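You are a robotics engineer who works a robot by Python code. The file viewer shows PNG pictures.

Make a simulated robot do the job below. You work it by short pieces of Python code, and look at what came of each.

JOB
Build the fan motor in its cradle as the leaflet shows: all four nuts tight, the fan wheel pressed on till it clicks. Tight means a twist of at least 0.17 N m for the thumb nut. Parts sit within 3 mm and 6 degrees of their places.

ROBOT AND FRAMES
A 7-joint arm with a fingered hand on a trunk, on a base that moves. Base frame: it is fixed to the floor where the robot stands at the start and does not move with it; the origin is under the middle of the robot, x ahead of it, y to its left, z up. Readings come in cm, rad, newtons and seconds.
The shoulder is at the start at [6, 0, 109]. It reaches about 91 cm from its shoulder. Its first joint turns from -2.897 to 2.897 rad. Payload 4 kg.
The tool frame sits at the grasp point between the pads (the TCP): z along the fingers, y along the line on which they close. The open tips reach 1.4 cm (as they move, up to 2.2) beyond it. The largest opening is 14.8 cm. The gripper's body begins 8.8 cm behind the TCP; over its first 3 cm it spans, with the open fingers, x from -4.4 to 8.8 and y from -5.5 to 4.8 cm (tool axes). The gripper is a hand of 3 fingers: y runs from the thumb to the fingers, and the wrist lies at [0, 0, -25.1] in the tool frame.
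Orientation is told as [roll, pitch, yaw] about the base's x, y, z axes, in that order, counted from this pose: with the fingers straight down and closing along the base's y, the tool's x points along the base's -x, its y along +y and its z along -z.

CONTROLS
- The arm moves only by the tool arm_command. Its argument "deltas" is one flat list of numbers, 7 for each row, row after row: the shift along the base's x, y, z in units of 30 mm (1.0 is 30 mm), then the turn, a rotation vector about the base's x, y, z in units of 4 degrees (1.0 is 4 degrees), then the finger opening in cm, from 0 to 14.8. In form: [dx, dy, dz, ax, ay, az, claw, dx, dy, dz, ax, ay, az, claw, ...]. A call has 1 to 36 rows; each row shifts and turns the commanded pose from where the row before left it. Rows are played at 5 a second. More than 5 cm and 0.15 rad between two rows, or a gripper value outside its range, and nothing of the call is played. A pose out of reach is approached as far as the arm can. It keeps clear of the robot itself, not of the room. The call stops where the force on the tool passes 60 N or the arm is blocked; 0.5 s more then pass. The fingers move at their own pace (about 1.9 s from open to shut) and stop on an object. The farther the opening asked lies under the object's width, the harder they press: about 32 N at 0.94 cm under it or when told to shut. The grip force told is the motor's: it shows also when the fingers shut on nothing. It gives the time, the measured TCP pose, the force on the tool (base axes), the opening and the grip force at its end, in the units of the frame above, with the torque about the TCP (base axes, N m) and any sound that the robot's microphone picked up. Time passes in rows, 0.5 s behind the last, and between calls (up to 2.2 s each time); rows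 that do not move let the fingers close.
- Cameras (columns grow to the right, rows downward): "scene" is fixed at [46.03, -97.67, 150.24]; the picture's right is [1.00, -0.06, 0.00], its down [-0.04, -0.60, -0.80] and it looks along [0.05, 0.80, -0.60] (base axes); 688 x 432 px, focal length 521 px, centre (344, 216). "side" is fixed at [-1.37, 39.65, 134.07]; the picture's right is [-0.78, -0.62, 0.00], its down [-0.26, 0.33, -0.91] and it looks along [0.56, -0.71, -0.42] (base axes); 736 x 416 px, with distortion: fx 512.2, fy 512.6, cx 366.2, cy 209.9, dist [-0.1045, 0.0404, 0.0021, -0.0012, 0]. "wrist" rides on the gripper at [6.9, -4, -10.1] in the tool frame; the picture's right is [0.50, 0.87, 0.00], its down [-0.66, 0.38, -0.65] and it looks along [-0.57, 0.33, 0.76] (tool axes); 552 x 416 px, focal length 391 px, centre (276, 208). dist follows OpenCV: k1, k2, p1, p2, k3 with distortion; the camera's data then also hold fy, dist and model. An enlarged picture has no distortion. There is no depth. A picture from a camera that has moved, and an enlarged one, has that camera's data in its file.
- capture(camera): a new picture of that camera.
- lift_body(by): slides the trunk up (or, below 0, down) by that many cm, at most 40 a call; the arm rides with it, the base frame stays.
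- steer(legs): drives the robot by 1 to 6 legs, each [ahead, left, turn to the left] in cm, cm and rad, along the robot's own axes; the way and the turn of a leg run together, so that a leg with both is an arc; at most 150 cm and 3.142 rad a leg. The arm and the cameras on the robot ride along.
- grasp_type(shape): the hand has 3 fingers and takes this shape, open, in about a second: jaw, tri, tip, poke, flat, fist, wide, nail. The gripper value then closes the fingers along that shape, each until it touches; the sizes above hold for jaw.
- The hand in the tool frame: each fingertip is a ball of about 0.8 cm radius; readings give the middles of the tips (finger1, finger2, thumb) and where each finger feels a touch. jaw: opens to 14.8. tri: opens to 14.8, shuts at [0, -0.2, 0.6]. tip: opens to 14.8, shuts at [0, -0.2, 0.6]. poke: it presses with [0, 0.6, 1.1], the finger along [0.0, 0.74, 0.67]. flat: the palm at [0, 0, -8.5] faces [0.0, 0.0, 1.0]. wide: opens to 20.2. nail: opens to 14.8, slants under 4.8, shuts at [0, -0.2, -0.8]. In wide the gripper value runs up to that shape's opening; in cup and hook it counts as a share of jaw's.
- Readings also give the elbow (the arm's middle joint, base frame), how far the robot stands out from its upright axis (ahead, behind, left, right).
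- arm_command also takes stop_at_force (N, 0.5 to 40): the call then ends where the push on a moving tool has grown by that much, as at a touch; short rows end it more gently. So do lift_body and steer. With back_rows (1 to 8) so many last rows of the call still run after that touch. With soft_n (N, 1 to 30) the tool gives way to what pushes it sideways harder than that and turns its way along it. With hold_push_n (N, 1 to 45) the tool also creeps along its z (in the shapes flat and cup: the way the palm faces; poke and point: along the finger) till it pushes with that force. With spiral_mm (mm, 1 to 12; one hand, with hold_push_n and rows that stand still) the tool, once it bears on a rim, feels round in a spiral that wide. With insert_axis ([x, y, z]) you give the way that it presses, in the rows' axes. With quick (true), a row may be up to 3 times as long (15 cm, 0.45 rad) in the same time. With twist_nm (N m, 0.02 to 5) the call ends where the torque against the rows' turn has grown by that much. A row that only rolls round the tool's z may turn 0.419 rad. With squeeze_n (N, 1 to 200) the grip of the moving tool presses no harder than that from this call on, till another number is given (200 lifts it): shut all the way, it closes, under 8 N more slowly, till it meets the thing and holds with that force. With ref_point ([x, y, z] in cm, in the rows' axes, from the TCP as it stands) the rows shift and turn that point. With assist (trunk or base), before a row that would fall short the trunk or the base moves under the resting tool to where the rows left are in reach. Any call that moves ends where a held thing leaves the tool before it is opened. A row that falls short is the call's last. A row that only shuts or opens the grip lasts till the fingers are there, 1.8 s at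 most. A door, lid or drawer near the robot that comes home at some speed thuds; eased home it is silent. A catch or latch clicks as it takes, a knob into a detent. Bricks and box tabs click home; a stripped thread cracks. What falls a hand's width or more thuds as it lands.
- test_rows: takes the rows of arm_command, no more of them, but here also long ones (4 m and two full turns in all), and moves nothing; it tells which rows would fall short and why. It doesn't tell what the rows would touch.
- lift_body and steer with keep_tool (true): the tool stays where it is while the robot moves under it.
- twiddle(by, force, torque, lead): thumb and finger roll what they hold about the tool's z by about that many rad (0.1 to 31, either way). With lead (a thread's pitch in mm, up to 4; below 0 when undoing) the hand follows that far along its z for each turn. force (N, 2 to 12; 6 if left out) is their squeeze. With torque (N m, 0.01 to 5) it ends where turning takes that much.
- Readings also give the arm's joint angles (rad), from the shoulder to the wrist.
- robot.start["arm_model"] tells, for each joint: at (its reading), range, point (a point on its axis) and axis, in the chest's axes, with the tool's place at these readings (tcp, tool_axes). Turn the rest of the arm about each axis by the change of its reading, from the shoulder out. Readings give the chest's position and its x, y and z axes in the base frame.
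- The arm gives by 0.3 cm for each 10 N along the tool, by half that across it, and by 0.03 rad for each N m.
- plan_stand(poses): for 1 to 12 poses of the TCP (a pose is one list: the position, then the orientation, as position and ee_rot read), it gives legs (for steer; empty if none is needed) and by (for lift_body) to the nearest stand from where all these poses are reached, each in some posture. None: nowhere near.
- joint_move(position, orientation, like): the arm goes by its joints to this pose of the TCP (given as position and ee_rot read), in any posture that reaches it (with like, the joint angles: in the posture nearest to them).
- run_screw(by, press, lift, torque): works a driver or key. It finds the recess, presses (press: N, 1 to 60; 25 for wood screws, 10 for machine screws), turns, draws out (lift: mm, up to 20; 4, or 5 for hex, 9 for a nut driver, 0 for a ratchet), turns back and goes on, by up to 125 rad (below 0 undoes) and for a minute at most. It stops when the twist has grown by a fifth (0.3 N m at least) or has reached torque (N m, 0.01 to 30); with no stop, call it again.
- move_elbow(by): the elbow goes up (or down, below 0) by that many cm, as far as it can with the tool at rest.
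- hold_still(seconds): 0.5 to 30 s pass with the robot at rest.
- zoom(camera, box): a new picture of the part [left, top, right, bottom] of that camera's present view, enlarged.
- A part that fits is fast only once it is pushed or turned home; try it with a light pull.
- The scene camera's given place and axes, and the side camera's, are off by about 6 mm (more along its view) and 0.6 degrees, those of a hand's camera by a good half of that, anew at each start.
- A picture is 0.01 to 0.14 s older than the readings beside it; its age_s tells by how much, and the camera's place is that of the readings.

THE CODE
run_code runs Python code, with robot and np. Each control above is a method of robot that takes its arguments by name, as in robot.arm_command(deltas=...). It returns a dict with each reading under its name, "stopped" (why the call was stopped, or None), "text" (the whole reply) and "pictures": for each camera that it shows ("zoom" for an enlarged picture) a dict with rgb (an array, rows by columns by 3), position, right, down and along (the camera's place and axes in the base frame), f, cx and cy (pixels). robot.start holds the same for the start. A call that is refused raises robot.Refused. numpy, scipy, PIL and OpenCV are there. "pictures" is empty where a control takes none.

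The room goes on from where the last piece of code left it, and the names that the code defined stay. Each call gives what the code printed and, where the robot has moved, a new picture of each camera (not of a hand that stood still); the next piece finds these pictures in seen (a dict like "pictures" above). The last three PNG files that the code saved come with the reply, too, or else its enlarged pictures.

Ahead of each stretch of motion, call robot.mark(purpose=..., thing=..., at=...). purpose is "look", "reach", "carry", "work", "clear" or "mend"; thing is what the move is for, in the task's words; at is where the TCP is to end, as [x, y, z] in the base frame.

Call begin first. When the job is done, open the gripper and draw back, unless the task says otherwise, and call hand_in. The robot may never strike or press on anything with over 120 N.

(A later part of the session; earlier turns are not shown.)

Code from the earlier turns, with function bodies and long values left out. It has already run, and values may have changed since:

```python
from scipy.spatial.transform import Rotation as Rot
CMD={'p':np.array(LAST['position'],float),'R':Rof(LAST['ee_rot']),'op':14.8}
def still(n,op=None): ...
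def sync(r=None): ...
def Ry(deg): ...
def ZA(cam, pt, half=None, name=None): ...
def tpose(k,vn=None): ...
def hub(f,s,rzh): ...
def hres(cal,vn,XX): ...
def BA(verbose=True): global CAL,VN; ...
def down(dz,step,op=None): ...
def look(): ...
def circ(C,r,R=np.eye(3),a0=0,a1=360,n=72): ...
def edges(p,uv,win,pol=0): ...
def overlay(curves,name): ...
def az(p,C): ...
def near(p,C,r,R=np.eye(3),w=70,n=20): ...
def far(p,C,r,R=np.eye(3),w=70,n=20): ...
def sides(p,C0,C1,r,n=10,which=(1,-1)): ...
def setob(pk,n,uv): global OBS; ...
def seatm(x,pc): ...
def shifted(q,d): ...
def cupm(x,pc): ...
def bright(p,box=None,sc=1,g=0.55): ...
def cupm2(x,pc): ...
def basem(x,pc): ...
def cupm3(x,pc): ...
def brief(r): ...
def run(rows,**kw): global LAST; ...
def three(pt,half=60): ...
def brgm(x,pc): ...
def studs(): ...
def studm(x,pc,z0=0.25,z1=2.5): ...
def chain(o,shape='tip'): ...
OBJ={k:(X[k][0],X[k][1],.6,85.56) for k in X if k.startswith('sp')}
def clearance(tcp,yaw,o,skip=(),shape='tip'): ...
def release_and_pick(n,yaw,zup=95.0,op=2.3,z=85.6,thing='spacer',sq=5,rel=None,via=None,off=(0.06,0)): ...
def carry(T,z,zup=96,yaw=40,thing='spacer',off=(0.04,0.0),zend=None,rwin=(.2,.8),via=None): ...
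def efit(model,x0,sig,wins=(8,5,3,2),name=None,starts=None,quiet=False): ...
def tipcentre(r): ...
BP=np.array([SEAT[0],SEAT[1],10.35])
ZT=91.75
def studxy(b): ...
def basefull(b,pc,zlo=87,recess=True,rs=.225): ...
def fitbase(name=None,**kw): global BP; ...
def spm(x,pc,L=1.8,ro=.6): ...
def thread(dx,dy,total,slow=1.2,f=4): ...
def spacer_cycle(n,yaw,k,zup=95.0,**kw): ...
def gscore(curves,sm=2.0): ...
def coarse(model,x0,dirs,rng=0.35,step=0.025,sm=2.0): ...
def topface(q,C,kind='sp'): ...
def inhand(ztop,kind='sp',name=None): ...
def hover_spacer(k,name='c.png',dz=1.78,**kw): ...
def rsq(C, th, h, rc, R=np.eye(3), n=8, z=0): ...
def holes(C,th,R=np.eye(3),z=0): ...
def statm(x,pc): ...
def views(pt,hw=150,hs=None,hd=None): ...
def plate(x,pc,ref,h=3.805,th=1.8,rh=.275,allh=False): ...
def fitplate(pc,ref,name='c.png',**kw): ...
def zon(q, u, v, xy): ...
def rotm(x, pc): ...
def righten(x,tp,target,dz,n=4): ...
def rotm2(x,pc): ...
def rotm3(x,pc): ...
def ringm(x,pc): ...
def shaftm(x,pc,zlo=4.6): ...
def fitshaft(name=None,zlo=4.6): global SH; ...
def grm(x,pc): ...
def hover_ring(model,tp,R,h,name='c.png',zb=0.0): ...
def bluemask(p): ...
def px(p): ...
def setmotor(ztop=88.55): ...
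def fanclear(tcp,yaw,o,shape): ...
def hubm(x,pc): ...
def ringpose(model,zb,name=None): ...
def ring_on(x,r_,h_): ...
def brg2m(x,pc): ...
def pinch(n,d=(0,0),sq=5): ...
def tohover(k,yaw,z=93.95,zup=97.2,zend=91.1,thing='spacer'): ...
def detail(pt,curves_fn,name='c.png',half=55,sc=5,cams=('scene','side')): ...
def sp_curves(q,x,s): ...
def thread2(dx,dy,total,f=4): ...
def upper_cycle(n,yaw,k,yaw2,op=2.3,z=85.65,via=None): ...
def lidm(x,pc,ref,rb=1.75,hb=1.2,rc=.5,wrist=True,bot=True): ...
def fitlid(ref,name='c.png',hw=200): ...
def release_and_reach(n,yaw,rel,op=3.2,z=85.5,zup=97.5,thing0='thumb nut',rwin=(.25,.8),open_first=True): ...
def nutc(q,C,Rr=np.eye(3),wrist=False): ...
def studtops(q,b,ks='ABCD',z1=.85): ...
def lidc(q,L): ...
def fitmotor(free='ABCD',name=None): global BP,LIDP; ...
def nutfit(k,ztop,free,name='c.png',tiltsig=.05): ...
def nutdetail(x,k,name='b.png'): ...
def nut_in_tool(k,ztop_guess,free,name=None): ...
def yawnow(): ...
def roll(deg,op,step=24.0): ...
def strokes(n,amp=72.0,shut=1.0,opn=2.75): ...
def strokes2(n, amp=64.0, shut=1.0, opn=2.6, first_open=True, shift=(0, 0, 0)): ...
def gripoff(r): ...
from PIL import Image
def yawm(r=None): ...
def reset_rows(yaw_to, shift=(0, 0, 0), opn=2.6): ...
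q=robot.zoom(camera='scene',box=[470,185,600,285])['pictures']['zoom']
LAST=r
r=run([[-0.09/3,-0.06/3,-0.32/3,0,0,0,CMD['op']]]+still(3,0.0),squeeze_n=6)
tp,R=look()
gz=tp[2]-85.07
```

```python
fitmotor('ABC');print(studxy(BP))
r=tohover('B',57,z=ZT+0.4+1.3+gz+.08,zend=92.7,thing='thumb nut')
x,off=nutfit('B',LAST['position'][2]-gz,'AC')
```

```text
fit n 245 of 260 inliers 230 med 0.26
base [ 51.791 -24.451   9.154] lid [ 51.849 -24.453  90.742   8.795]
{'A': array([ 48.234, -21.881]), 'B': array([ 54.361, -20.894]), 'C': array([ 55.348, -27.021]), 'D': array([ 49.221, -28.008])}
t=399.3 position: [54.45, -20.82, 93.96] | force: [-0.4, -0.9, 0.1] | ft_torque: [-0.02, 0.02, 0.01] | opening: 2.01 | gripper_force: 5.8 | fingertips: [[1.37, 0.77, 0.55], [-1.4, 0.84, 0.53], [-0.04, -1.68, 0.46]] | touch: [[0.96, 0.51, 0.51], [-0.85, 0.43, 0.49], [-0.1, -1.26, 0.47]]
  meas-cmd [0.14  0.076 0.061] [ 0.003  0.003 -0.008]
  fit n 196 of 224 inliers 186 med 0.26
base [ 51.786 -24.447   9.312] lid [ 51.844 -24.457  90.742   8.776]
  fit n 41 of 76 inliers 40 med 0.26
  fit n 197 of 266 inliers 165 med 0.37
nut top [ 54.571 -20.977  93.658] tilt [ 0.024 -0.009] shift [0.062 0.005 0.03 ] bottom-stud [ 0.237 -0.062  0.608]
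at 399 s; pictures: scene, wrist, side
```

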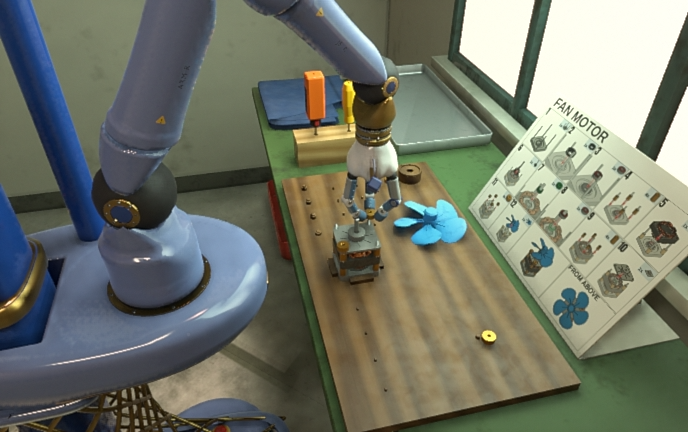

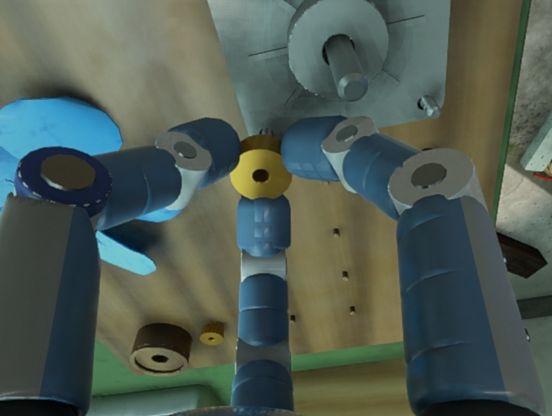

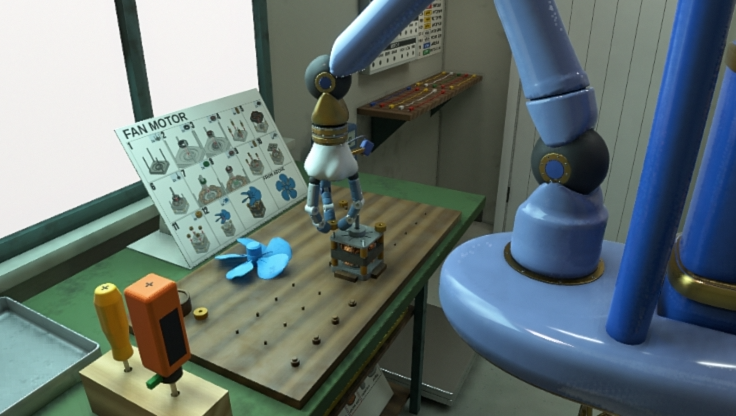

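```python
nutdetail(x,'B')
```

```text
at 399 s; pictures: b.png
```

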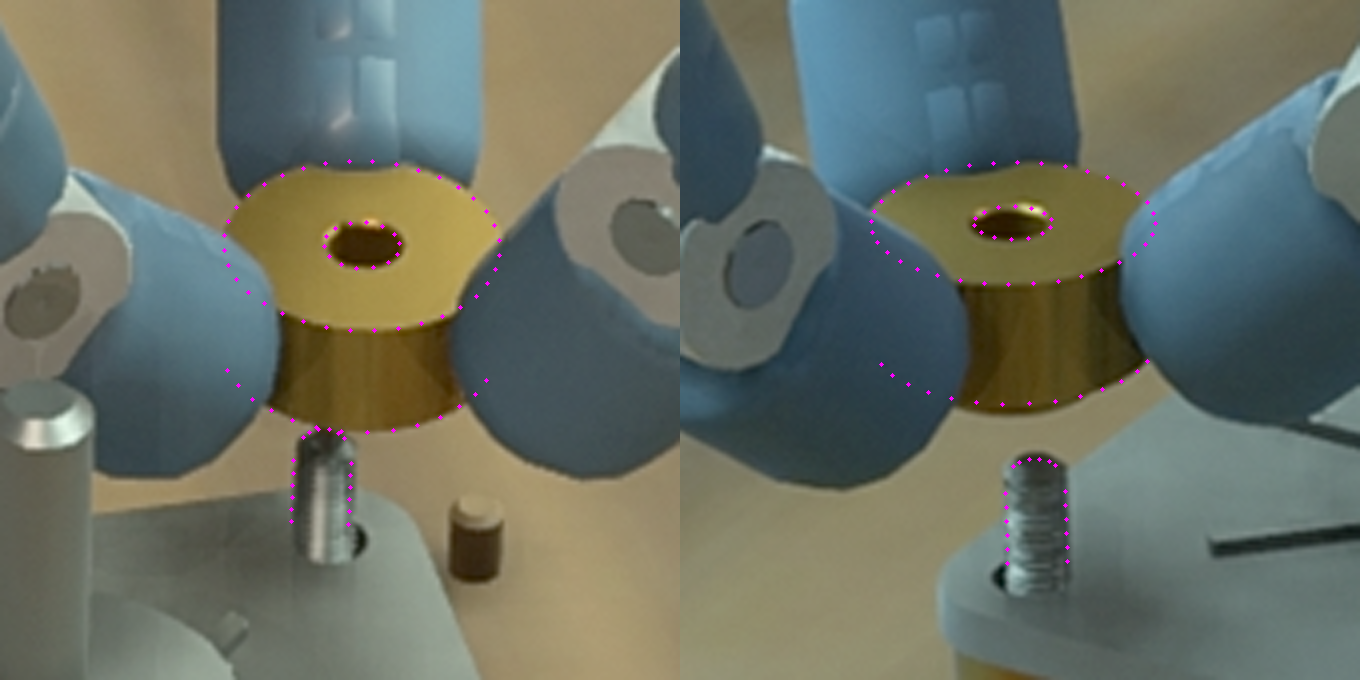

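```python
r=run([[-0.115/3,0.03/3,-0.2/3,0,0,0,0.0]]*2)
x,off=nutfit('B',LAST['position'][2]-gz,'AC')
```

```text
t=400.1 position: [54.13, -20.97, 93.56] | force: [0.2, -0.7, 0.8] | ft_torque: [0.02, 0.01, 0.01] | opening: 2.01 | gripper_force: 5.4 | fingertips: [[1.37, 0.77, 0.55], [-1.4, 0.84, 0.53], [-0.04, -1.68, 0.46]] | touch: [[0.91, 0.44, 0.55], [-0.88, 0.48, 0.59], [-0.03, -1.25, 0.49]]
  meas-cmd [ 0.05  -0.134  0.061] [ 0.003  0.003 -0.008]
  fit n 195 of 224 inliers 179 med 0.25
base [ 51.785 -24.435   9.379] lid [ 51.841 -24.463  90.742   8.723]
  fit n 47 of 76 inliers 44 med 0.24
  fit n 204 of 266 inliers 176 med 0.39
nut top [ 54.262 -21.021  93.135] tilt [ 0.027 -0.014] shift [-0.009  0.039 -0.007] bottom-stud [-0.061 -0.118  0.086]
at 400 s; pictures: scene, wrist, side
```

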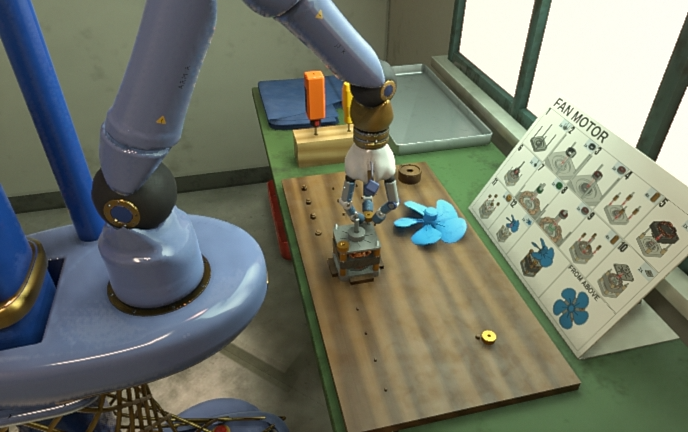

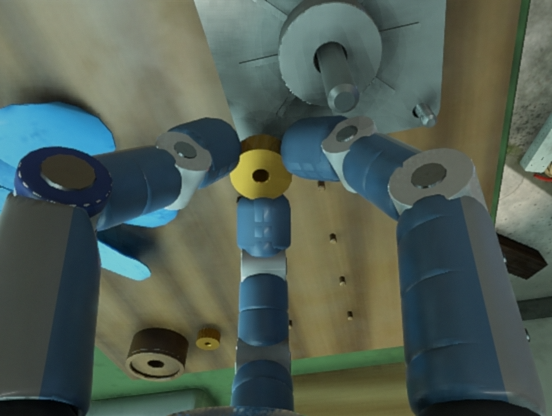

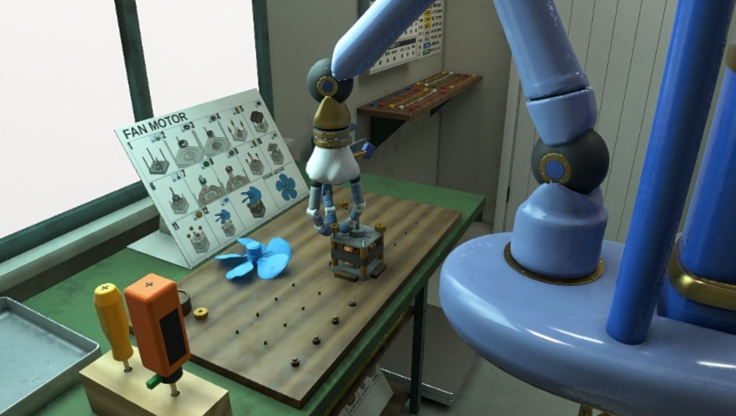

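```python
r=run([[0.05/3,0.11/3,0,0,0,0,0.0]]+down(1.0,.1),stop_at_force=2.5)
x,off=nutfit('B',LAST['position'][2]-gz,'AC')
```

```text
t=401.9 position: [54.21, -20.75, 93.03] | force: [0.7, 0.3, -0.7] | ft_torque: [-0.02, -0.03, -0.03] | opening: 1.92 | gripper_force: 5.8 | fingertips: [[1.32, 0.62, 0.5], [-1.27, 0.66, 0.56], [0.04, -1.58, 0.48]] | touch: [[0.94, 0.52, 0.52], [-0.9, 0.53, 0.53], [-0.03, -1.21, 0.46]] | stopped in row 7: the force on the tool changed by as much as was asked; the commanded pose now lies on the row's line, as far along as the tool got
  meas-cmd [ 0.08  -0.024  0.531] [ 0.003  0.003 -0.008]
  fit n 197 of 224 inliers 172 med 0.3
base [ 51.778 -24.432   9.43 ] lid [ 51.816 -24.463  90.742   8.88 ]
  fit n 41 of 76 inliers 38 med 0.24
  fit n 189 of 266 inliers 160 med 0.39
nut top [ 54.282 -20.889  92.787] tilt [ 0.014 -0.029] shift [ 0.005 -0.005  0.11 ] bottom-stud [-0.01  -0.007 -0.263]
at 402 s; pictures: scene, wrist, side
```

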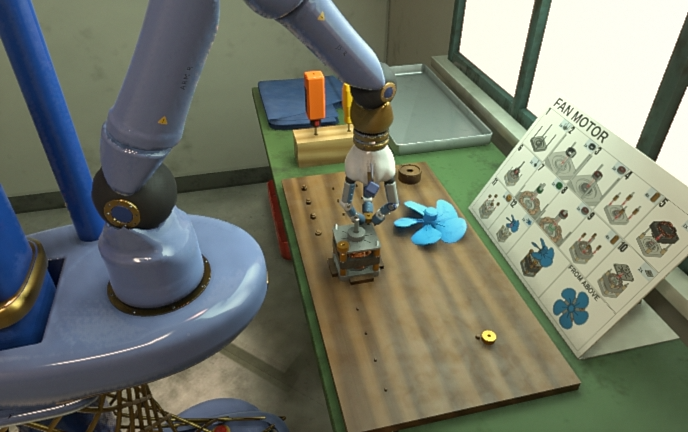

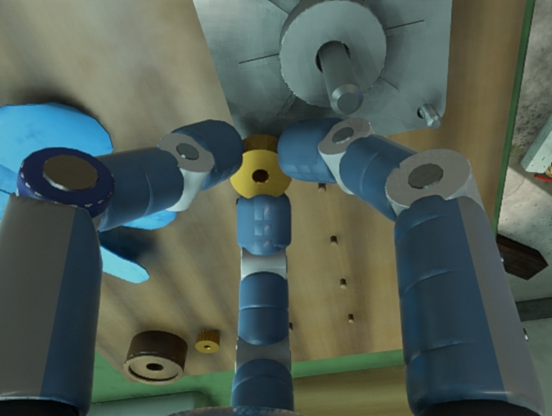

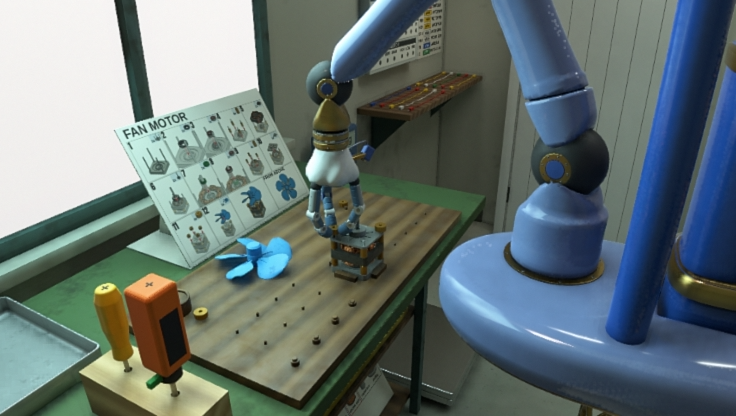

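```python
r=run(down(0.7,.1),stop_at_force=2.5)
x,off=nutfit('B',LAST['position'][2]-gz+.05,'AC');d=gripoff(r)
```

```text
t=403.4 position: [54.14, -20.72, 92.88] | force: [1.3, -0.2, 1.3] | ft_torque: [0.01, -0.02, -0.02] | opening: 1.92 | gripper_force: 6.1 | fingertips: [[1.32, 0.62, 0.5], [-1.27, 0.66, 0.56], [0.04, -1.58, 0.48]] | touch: [[0.88, 0.37, 0.45], [-0.94, 0.48, 0.51], [-0.09, -1.15, 0.49]] | stopped in row 5: the force on the tool changed by as much as was asked; the commanded pose now lies on the row's line, as far along as the tool got
  meas-cmd [0.01  0.006 0.55 ] [ 0.002  0.001 -0.008]
  fit n 199 of 224 inliers 174 med 0.31
base [ 51.775 -24.42    9.659] lid [ 51.808 -24.452  90.742   8.952]
  fit n 44 of 76 inliers 42 med 0.25
  fit n 195 of 266 inliers 165 med 0.32
nut top [ 54.257 -20.888  92.63 ] tilt [ 0.011 -0.039] shift [-0.07  -0.017  0.079] bottom-stud [-0.006 -0.033 -0.419]
nut-TCP by tips [ 0.069 -0.062] force [1.3, -0.2, 1.3] tq [0.01, -0.02, -0.02]
at 403 s; pictures: scene, wrist, side
```

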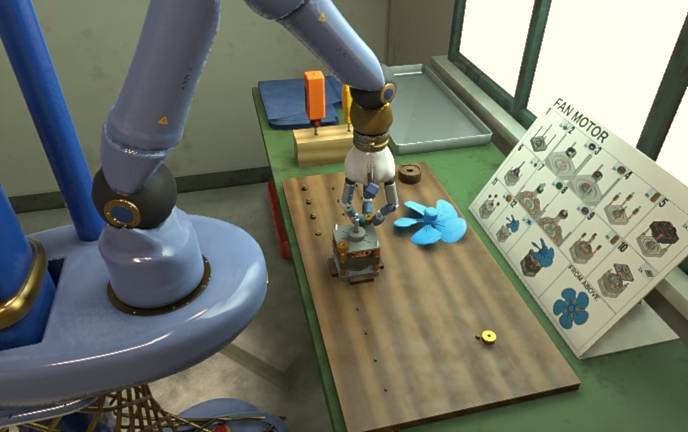

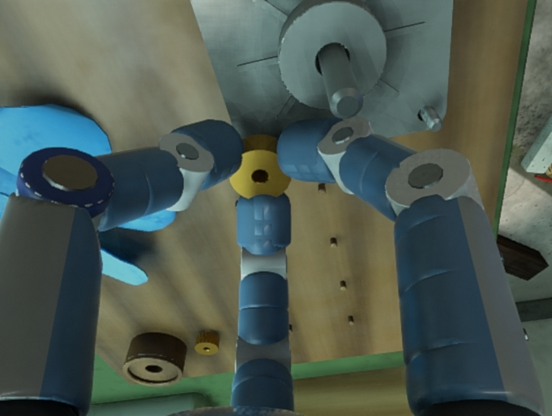

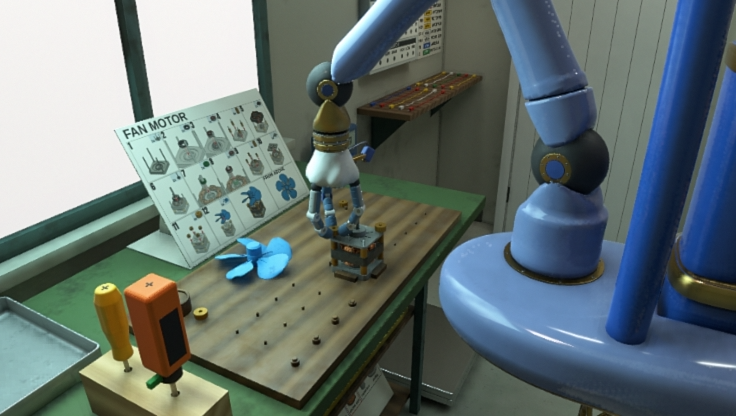

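```python
robot.mark(purpose='work',thing='thumb nut',at=[54.25,-20.85,92.5])
r=run([[0,0,0,0,0,0,2.6]]+[[0.04/3,-0.06/3,-0.28/3,0,0,0,2.6]])
x,o=nut_in_tool('B',92.4,'AC');print(CMD['p'])
```

```text
t=404.7 position: [54.11, -20.74, 92.8] | force: [-0.5, -0.3, -0.6] | ft_torque: [-0.02, 0.0, -0.03] | opening: 2.65 | gripper_force: 0.0 | fingertips: [[1.48, 0.9, 0.46], [-1.55, 0.79, 0.53], [-0.02, -2.0, 0.45]]
  meas-cmd [-0.06   0.046  0.2  ] [ 0.003  0.001 -0.007]
  fit n 197 of 224 inliers 176 med 0.26
base [ 51.775 -24.438   9.493] lid [ 51.819 -24.455  90.742   8.987]
  fit n 46 of 76 inliers 45 med 0.26
  fit n 213 of 266 inliers 192 med 0.3
nut top [ 54.339 -20.92   92.348] tilt [ 0.026 -0.01 ] shift [0.057 0.055 0.009] bottom-stud [ 0.028 -0.021 -0.701]
nut-tool [ 0.14  -0.165 -0.455] tool [ 54.199 -20.755  92.803]
[ 54.17  -20.786  92.6  ]
at 405 s; pictures: scene, wrist, side
```

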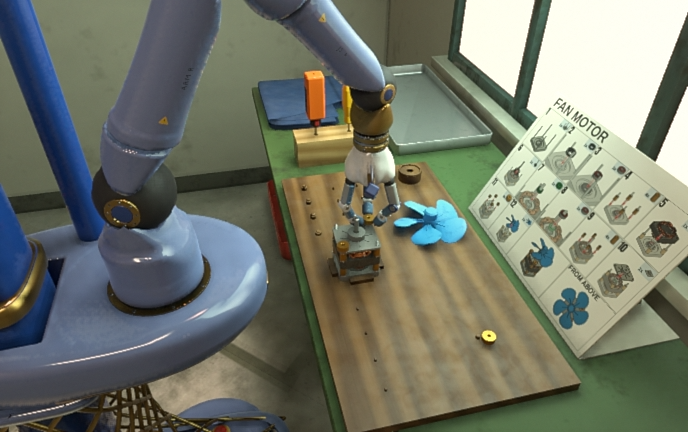

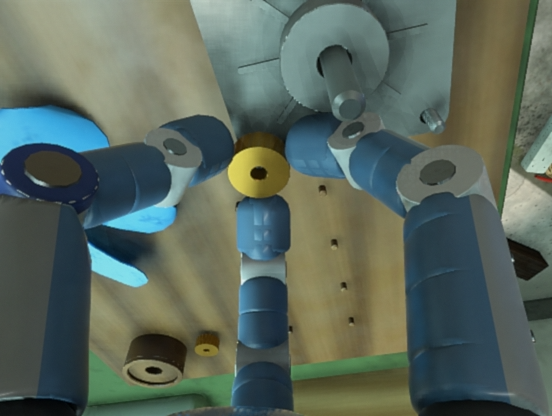

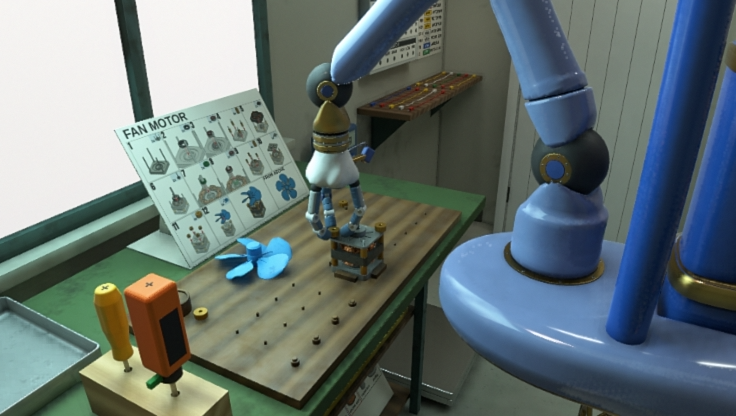

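```python
rows=[[0.13/3,-0.12/3,-0.12/3,0,0,0,2.6]]+strokes2(4,first_open=False)
r=run(rows,squeeze_n=8,twist_nm=0.12)
print(r['stopped'],yawnow(),yawm());d=gripoff(r)
x,o=nut_in_tool('B',92.3,'AC')
```

```text
t=416.2 position: [54.36, -20.93, 92.48] | force: [2.6, 1.9, -0.3] | ft_torque: [0.05, -0.02, 0.04] | opening: 1.88 | gripper_force: 8.1 | fingertips: [[1.43, 0.81, 0.59], [-1.44, 0.91, 0.57], [0.04, -1.65, 0.5]] | touch: [[0.84, 0.54, 0.61], [-0.92, 0.66, 0.64], [-0.03, -1.16, 0.53]]
  meas-cmd [ 0.06  -0.024  0.   ] [ 0.001 -0.005 -0.01 ]
None -7.0 -7.563042895726867
nut-TCP by tips [0.036 0.01 ] force [2.6, 1.9, -0.3] tq [0.05, -0.02, 0.04]
  fit n 199 of 224 inliers 178 med 0.26
base [ 51.776 -24.456   9.319] lid [ 51.829 -24.449  90.742   8.891]
  fit n 47 of 76 inliers 43 med 0.26
  fit n 164 of 266 inliers 129 med 0.58
nut top [ 54.343 -20.91   92.276] tilt [ 0.012 -0.002] shift [ 0.064 -0.01  -0.014] bottom-stud [ 0.01  -0.003 -0.774]
nut-tool [-0.064  0.014 -0.232] tool [ 54.407 -20.924  92.508]
at 416 s; pictures: scene, wrist, side
```

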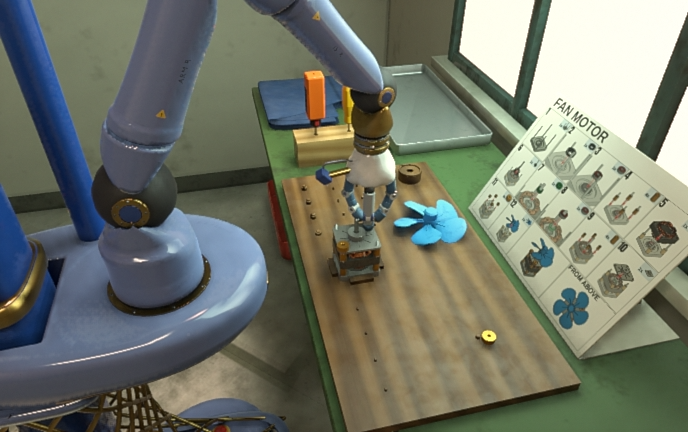

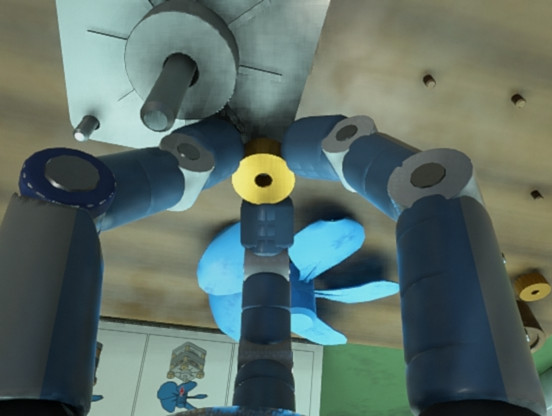

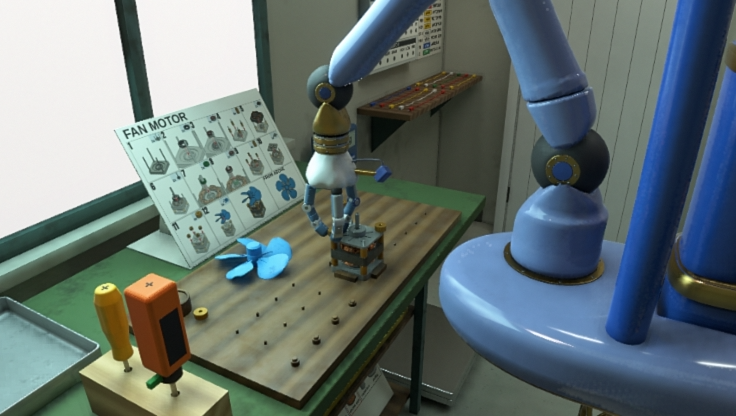

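```python
def rundown(ncalls,sq=10,tw=0.10,first_shift=(0,0,0),amp=64.0):
    for i in range(ncalls):
        r=run(strokes2(4,amp=amp,shut=0.6,shift=first_shift if i==0 else (0,0,0)),squeeze_n=sq,twist_nm=tw)
        d=gripoff(r)
        if r['stopped'] or 'heard' in r['text'] or np.linalg.norm(r['force'])>8: break
    print(i,r['stopped'],yawnow(),yawm());return r
r=rundown(4,first_shift=(0.04,0.03,0))
x,o=nut_in_tool('B',92.06,'AC')
```

```text
t=429.2 position: [54.36, -20.92, 92.49] | force: [-1.1, -0.1, -0.3] | ft_torque: [-0.02, -0.03, 0.0] | opening: 1.61 | gripper_force: 6.5 | fingertips: [[1.43, 0.81, 0.59], [-1.43, 0.74, 0.67], [0.02, -1.67, 0.63]] | touch: [[0.82, 0.52, 0.53], [-0.89, 0.49, 0.64], [0.07, -1.15, 0.62]]
  meas-cmd [ 0.02  -0.044  0.01 ] [ 0.     0.    -0.008]
nut-TCP by tips [-0.023 -0.026] force [-1.1, -0.1, -0.3] tq [-0.02, -0.03, 0.0]
t=442.1 position: [54.33, -20.96, 92.52] | force: [-0.8, -0.5, -0.7] | ft_torque: [-0.01, -0.01, 0.01] | opening: 1.74 | gripper_force: 7.1 | fingertips: [[1.43, 0.81, 0.59], [-1.42, 0.91, 0.53], [0.02, -1.67, 0.63]] | touch: [[0.93, 0.59, 0.6], [-1.02, 0.66, 0.59], [-0.04, -1.0, 0.56]]
  meas-cmd [-0.01  -0.084  0.04 ] [-0.001  0.002 -0.007]
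nut-TCP by tips [ 0.025 -0.007] force [-0.8, -0.5, -0.7] tq [-0.01, -0.01, 0.01]
t=454.8 position: [54.38, -20.93, 92.48] | force: [-0.7, -1.7, 0.6] | ft_torque: [-0.03, 0.03, 0.0] | opening: 1.61 | gripper_force: 7.2 | fingertips: [[1.43, 0.81, 0.59], [-1.43, 0.8, 0.56], [0.02, -1.67, 0.63]] | touch: [[0.91, 0.59, 0.61], [-0.95, 0.48, 0.5], [0.08, -1.11, 0.61]]
  meas-cmd [ 0.04  -0.054  0.   ] [ 0.001 -0.001 -0.012]
nut-TCP by tips [-0.005 -0.019] force [-0.7, -1.7, 0.6] tq [-0.03, 0.03, 0.0]
t=467.5 position: [54.39, -20.9, 92.31] | force: [-0.3, -0.5, -0.8] | ft_torque: [0.01, -0.07, 0.01] | opening: 1.61 | gripper_force: 6.7 | fingertips: [[1.43, 0.81, 0.59], [-1.41, 0.87, 0.61], [0.02, -1.67, 0.63]] | touch: [[0.91, 0.69, 0.65], [-0.95, 0.57, 0.59], [0.03, -1.1, 0.61]]
  meas-cmd [ 0.05  -0.024 -0.17 ] [-0.003  0.001 -0.005]
nut-TCP by tips [ 0.006 -0.014] force [-0.3, -0.5, -0.8] tq [0.01, -0.07, 0.01]
3 None -7.000000000000024 -7.276563998161455
  fit n 200 of 224 inliers 189 med 0.27
base [ 51.766 -24.452   9.451] lid [ 51.815 -24.437  90.742   9.134]
  fit n 46 of 76 inliers 42 med 0.22
  fit n 169 of 266 inliers 132 med 0.44
nut top [ 54.329 -20.927  92.042] tilt [-0.032 -0.02 ] shift [-0.003 -0.059  0.107] bottom-stud [ 0.038 -0.086 -1.007]
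nut-tool [-0.087 -0.008 -0.368] tool [ 54.416 -20.919  92.41 ]
at 468 s; pictures: scene, wrist, side
```

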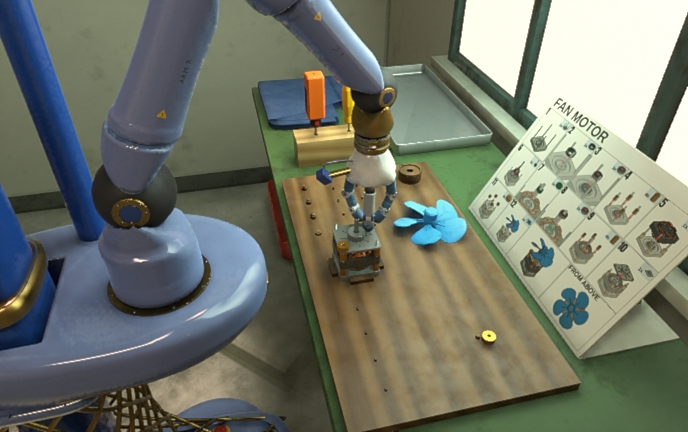

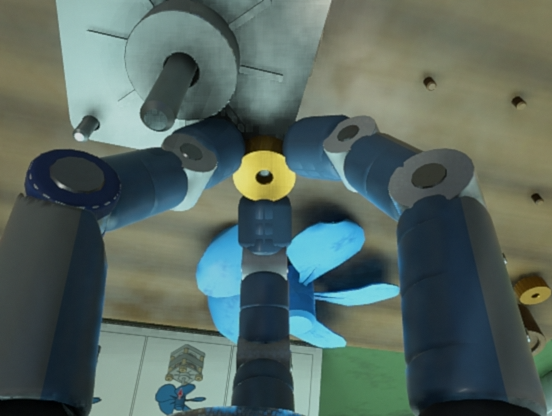

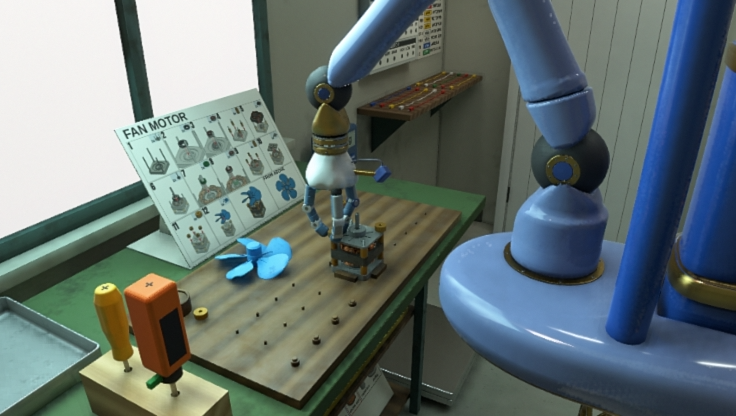

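```python
r=rundown(2,sq=12)
x,o=nut_in_tool('B',92.0,'AC')
```

```text
t=480.2 position: [54.33, -20.89, 92.54] | force: [-0.3, -0.7, 0.4] | ft_torque: [0.03, 0.0, 0.07] | opening: 1.84 | gripper_force: 12.2 | fingertips: [[1.48, 0.65, 0.42], [-1.35, 0.98, 0.49], [-0.03, -1.51, 0.51]] | touch: [[1.03, 0.56, 0.57], [-0.86, 0.69, 0.47], [0.18, -0.93, 0.48]]
  meas-cmd [-0.01  -0.014  0.06 ] [-0.    -0.001 -0.011]
nut-TCP by tips [0.031 0.087] force [-0.3, -0.7, 0.4] tq [0.03, 0.0, 0.07]
t=493.5 position: [54.12, -20.94, 92.57] | force: [-2.2, 0.4, -0.8] | ft_torque: [0.0, -0.01, 0.21] | opening: 1.66 | gripper_force: 11.6 | fingertips: [[1.36, 0.33, 0.48], [-1.1, 1.28, 0.63], [0.0, -1.49, 0.74]] | touch: [[0.88, 0.27, 0.52], [-0.77, 0.83, 0.51], [-0.05, -1.01, 0.67]] | stopped in row 32: the torque grew by the amount asked; the commanded pose is now the measured one
  meas-cmd [-0.22  -0.064  0.09 ] [ 0.     0.    -0.001]
nut-TCP by tips [0.167 0.029] force [-2.2, 0.4, -0.8] tq [0.0, -0.01, 0.21]
1 stopped in row 32: the torque grew by the amount asked; the commanded pose is now the measured one -7.000000000000048 -7.047380880109126
  fit n 199 of 224 inliers 154 med 0.45
base [ 51.779 -24.475   9.131] lid [ 51.835 -24.456  90.742   8.756]
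  fit n 45 of 76 inliers 42 med 0.23
  fit n 165 of 266 inliers 132 med 0.35
nut top [ 54.373 -20.961  91.975] tilt [-0.017 -0.02 ] shift [ 0.016 -0.113  0.004] bottom-stud [ 0.048 -0.065 -1.074]
nut-tool [ 0.111  0.032 -0.588] tool [ 54.262 -20.993  92.563]
at 494 s; pictures: scene, wrist, side
```

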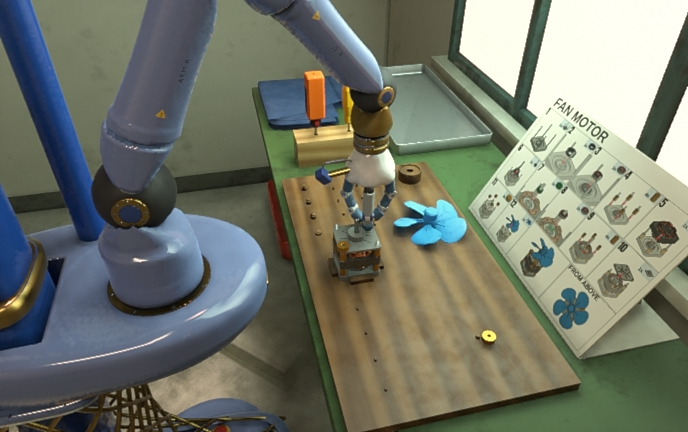

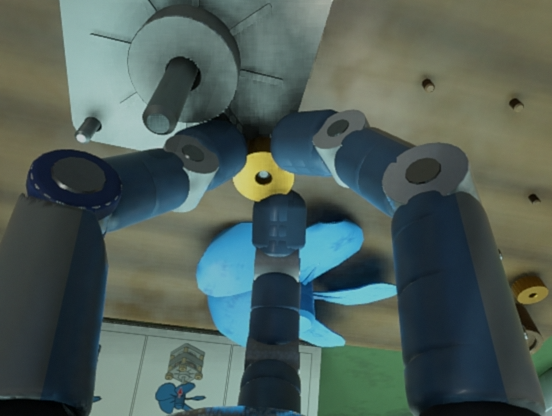

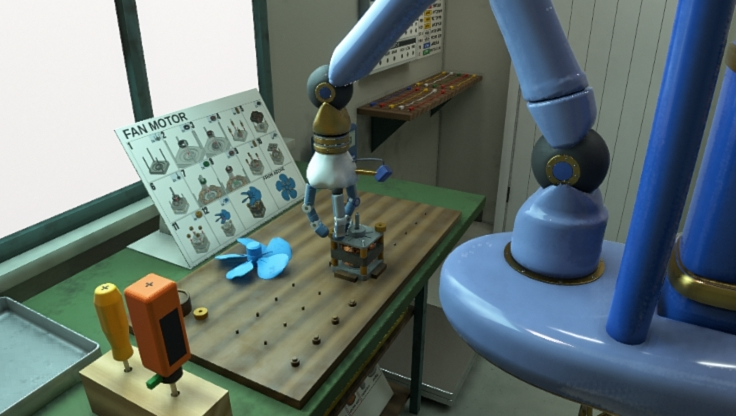

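```python
sync()
r=run(reset_rows(41,(0.2,0.04,-0.12)))
r=run([[0,0,0,0,0,0,0.0]]+roll(-48,0.0,4.0),squeeze_n=20,twist_nm=0.23)
print(r['stopped'],yawm());d=gripoff(r)
```

```text
t=495.4 position: [54.49, -20.93, 92.38] | force: [-1.2, -0.1, 0.3] | ft_torque: [0.03, 0.02, -0.04] | opening: 2.61 | gripper_force: 0.1 | fingertips: [[1.87, 1.04, 0.51], [-1.64, 1.13, 0.57], [-0.09, -2.14, 0.57]] | touch: [[1.07, 0.63, 0.52], -, -]
  meas-cmd [ 0.17 -0.03 -0.07] [-0.003  0.002  0.002]
t=500.8 position: [54.85, -21.26, 92.72] | force: [0.5, -4.8, 0.4] | ft_torque: [-0.05, 0.01, 0.04] | opening: 0.63 | gripper_force: 18.3 | fingertips: [[-0.58, 0.42, -0.09], [-0.61, -0.66, 0.25], [0.06, -1.29, 0.45]] | stopped in row 13: the held thing left the tool; the commanded pose is now the measured one
  meas-cmd [ 0.53 -0.36  0.27] [-0.001 -0.008 -0.007]
stopped in row 13: the held thing left the tool; the commanded pose is now the measured one -7.39115555718762
nut-TCP by tips [-0.516 -0.085] force [0.5, -4.8, 0.4] tq [-0.05, 0.01, 0.04]
at 501 s; pictures: scene, wrist, side
```

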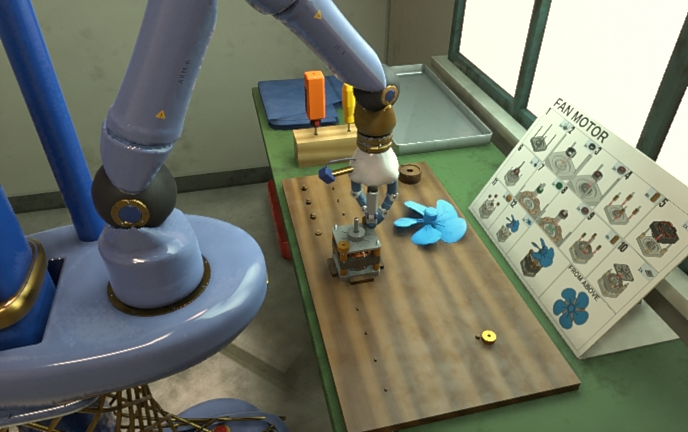

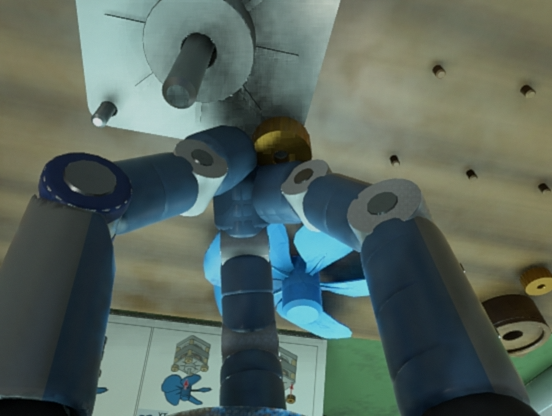

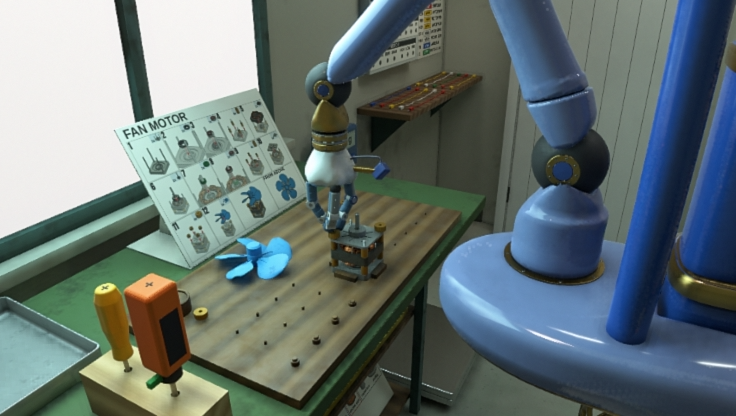

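```python
print(LAST['text'])
sync();fitmotor('AC')
def closeups(pt,hs=(22,22,90),name='a.png',H=520):
    ims=[]
    for cam,h in zip(('scene','side','wrist'),hs):
        q=ZA(cam,pt,h);a=q['rgb'].astype(float);a=np.clip((a/255)**0.7*255*1.1,0,255).astype('uint8')
        im=Image.fromarray(a);w=im.height*1.2;im=im.crop((int((im.width-w)/2),0,int((im.width+w)/2),im.height))
        ims.append(im.resize((int(im.width*H/im.height),H),Image.LANCZOS))
    W=sum(i.width for i in ims);o=Image.new('RGB',(W,H));x0=0
    for i in ims:o.paste(i,(x0,0));x0+=i.width
    o.save(name)
look();closeups(np.r_[studxy(BP)['B'],91.8],(30,30,110))
```

```text
t: 500.8
position: [54.85, -21.26, 92.72]
ee_rot: [0.0, -0.008, -0.129]
force: [0.5, -4.8, 0.4]
ft_torque: [-0.05, 0.01, 0.04]
opening: 0.63
gripper_force: 18.3
shape: tip
fingertips: [[-0.58, 0.42, -0.09], [-0.61, -0.66, 0.25], [0.06, -1.29, 0.45]]
joint angles: [0.054, 0.332, 0.288, 2.105, -0.148, 0.719, -0.927]
elbow: [33.85, -32.36, 139.9]
joints allow a turn about the tool's z of: [5.061, -2.967]
trunk travel left (down, up): [-52.6, 6.4]
robot x, y, heading: [13.3, -36.66, 0.185]
stands out: [48.7, 32.8, 32.4, 32.5]
chest position: [13.42, -36.4, 109.05]
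chest axes: [[0.9829, 0.1844, 0.0], [-0.1844, 0.9829, 0.0004], [0.0001, -0.0004, 1.0]]
stopped in row 13: the held thing left the tool; the commanded pose is now the measured one
  fit n 185 of 224 inliers 149 med 0.32
base [ 51.827 -24.303   8.916] lid [ 51.79  -24.415  90.742  10.657]
at 501 s; pictures: a.png
```

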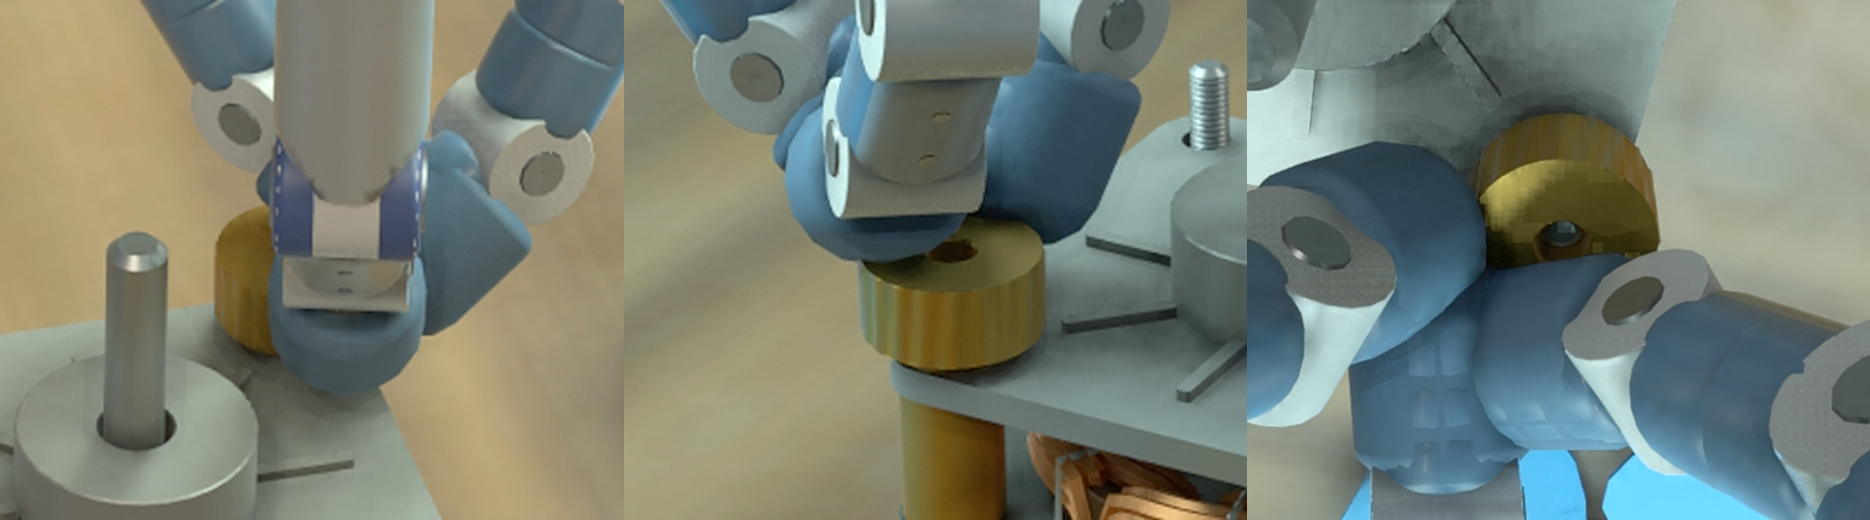

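```python
robot.mark(purpose='mend',thing='thumb nut',at=[54.35,-20.85,92.35])
rv=Rot.from_matrix(Ry(0)@CMD['R'].T).as_rotvec()/np.radians(4)
rows=[[-0.25/3,0.2/3,0.1/3,*(rv/2),1.8],[-0.24/3,0.2/3,0.0,*(rv/2),2.9],[0,0,0,0,0,0,2.9]]+roll(44,2.9)
r=run(rows)
x,o=nut_in_tool('B',91.98,'AC');print(CMD['p'],yawnow())
```

```text
t=502.3 position: [54.35, -20.61, 92.78] | force: [-0.2, -0.2, 0.6] | ft_torque: [0.03, 0.01, -0.01] | opening: 3.04 | gripper_force: 0.2 | fingertips: [[2.0, 1.1, 0.59], [-1.93, 1.07, 0.56], [0.07, -2.32, 0.55]]
  meas-cmd [-0.01  0.25 -0.04] [-0.006  0.     0.009]
  fit n 184 of 224 inliers 162 med 0.28
base [ 51.837 -24.281   9.397] lid [ 51.795 -24.431  90.742  10.645]
  fit n 35 of 76 inliers 35 med 0.21
  fit n 215 of 266 inliers 196 med 0.23
nut top [ 54.214 -20.82   92.011] tilt [ 0.005 -0.004] shift [-0.007  0.079 -0.091] bottom-stud [-0.173 -0.1   -1.039]
nut-tool [-0.17  -0.395 -0.691] tool [ 54.383 -20.425  92.702]
[ 54.36 -20.86  92.82] 43.99999999999999
at 502 s; pictures: scene, wrist, side
```

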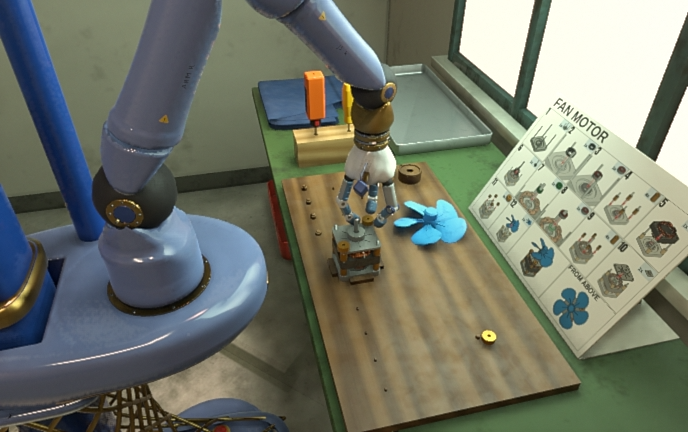

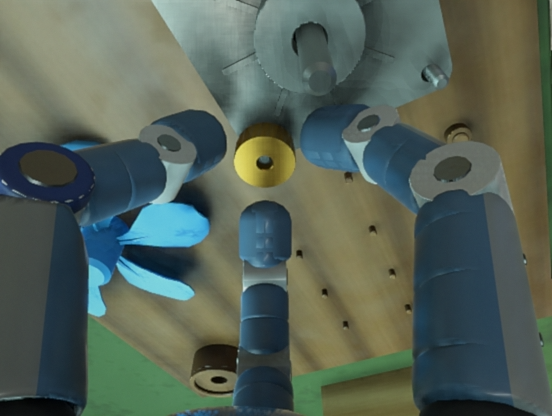

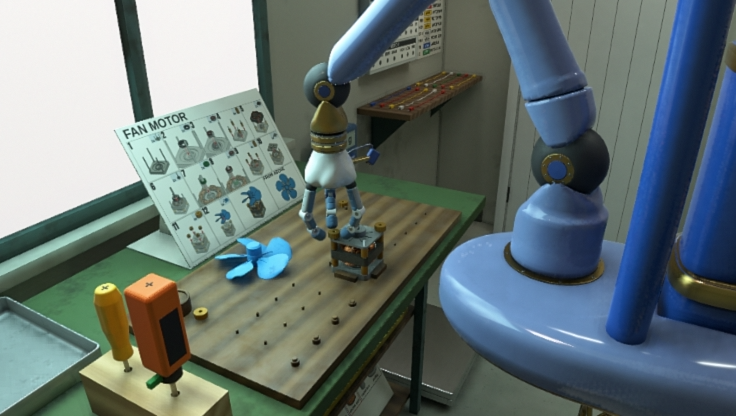

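```python
ims=[]
for cam,h in (('scene',42),('side',42)):
    q=ZA(cam,[51.8,-24.4,88],h);a=q['rgb'].astype(float);a=np.clip((a/255)**0.65*255*1.1,0,255).astype('uint8')
    im=Image.fromarray(a);w=im.height*1.05;im=im.crop((int((im.width-w)/2),0,int((im.width+w)/2),im.height));ims.append(im.resize((int(im.width*880/im.height),880),Image.LANCZOS))
o=Image.new('RGB',(sum(i.width for i in ims),880));o.paste(ims[0],(0,0));o.paste(ims[1],(ims[0].width,0));o.save('a.png')
```

```text
at 502 s; pictures: a.png
```

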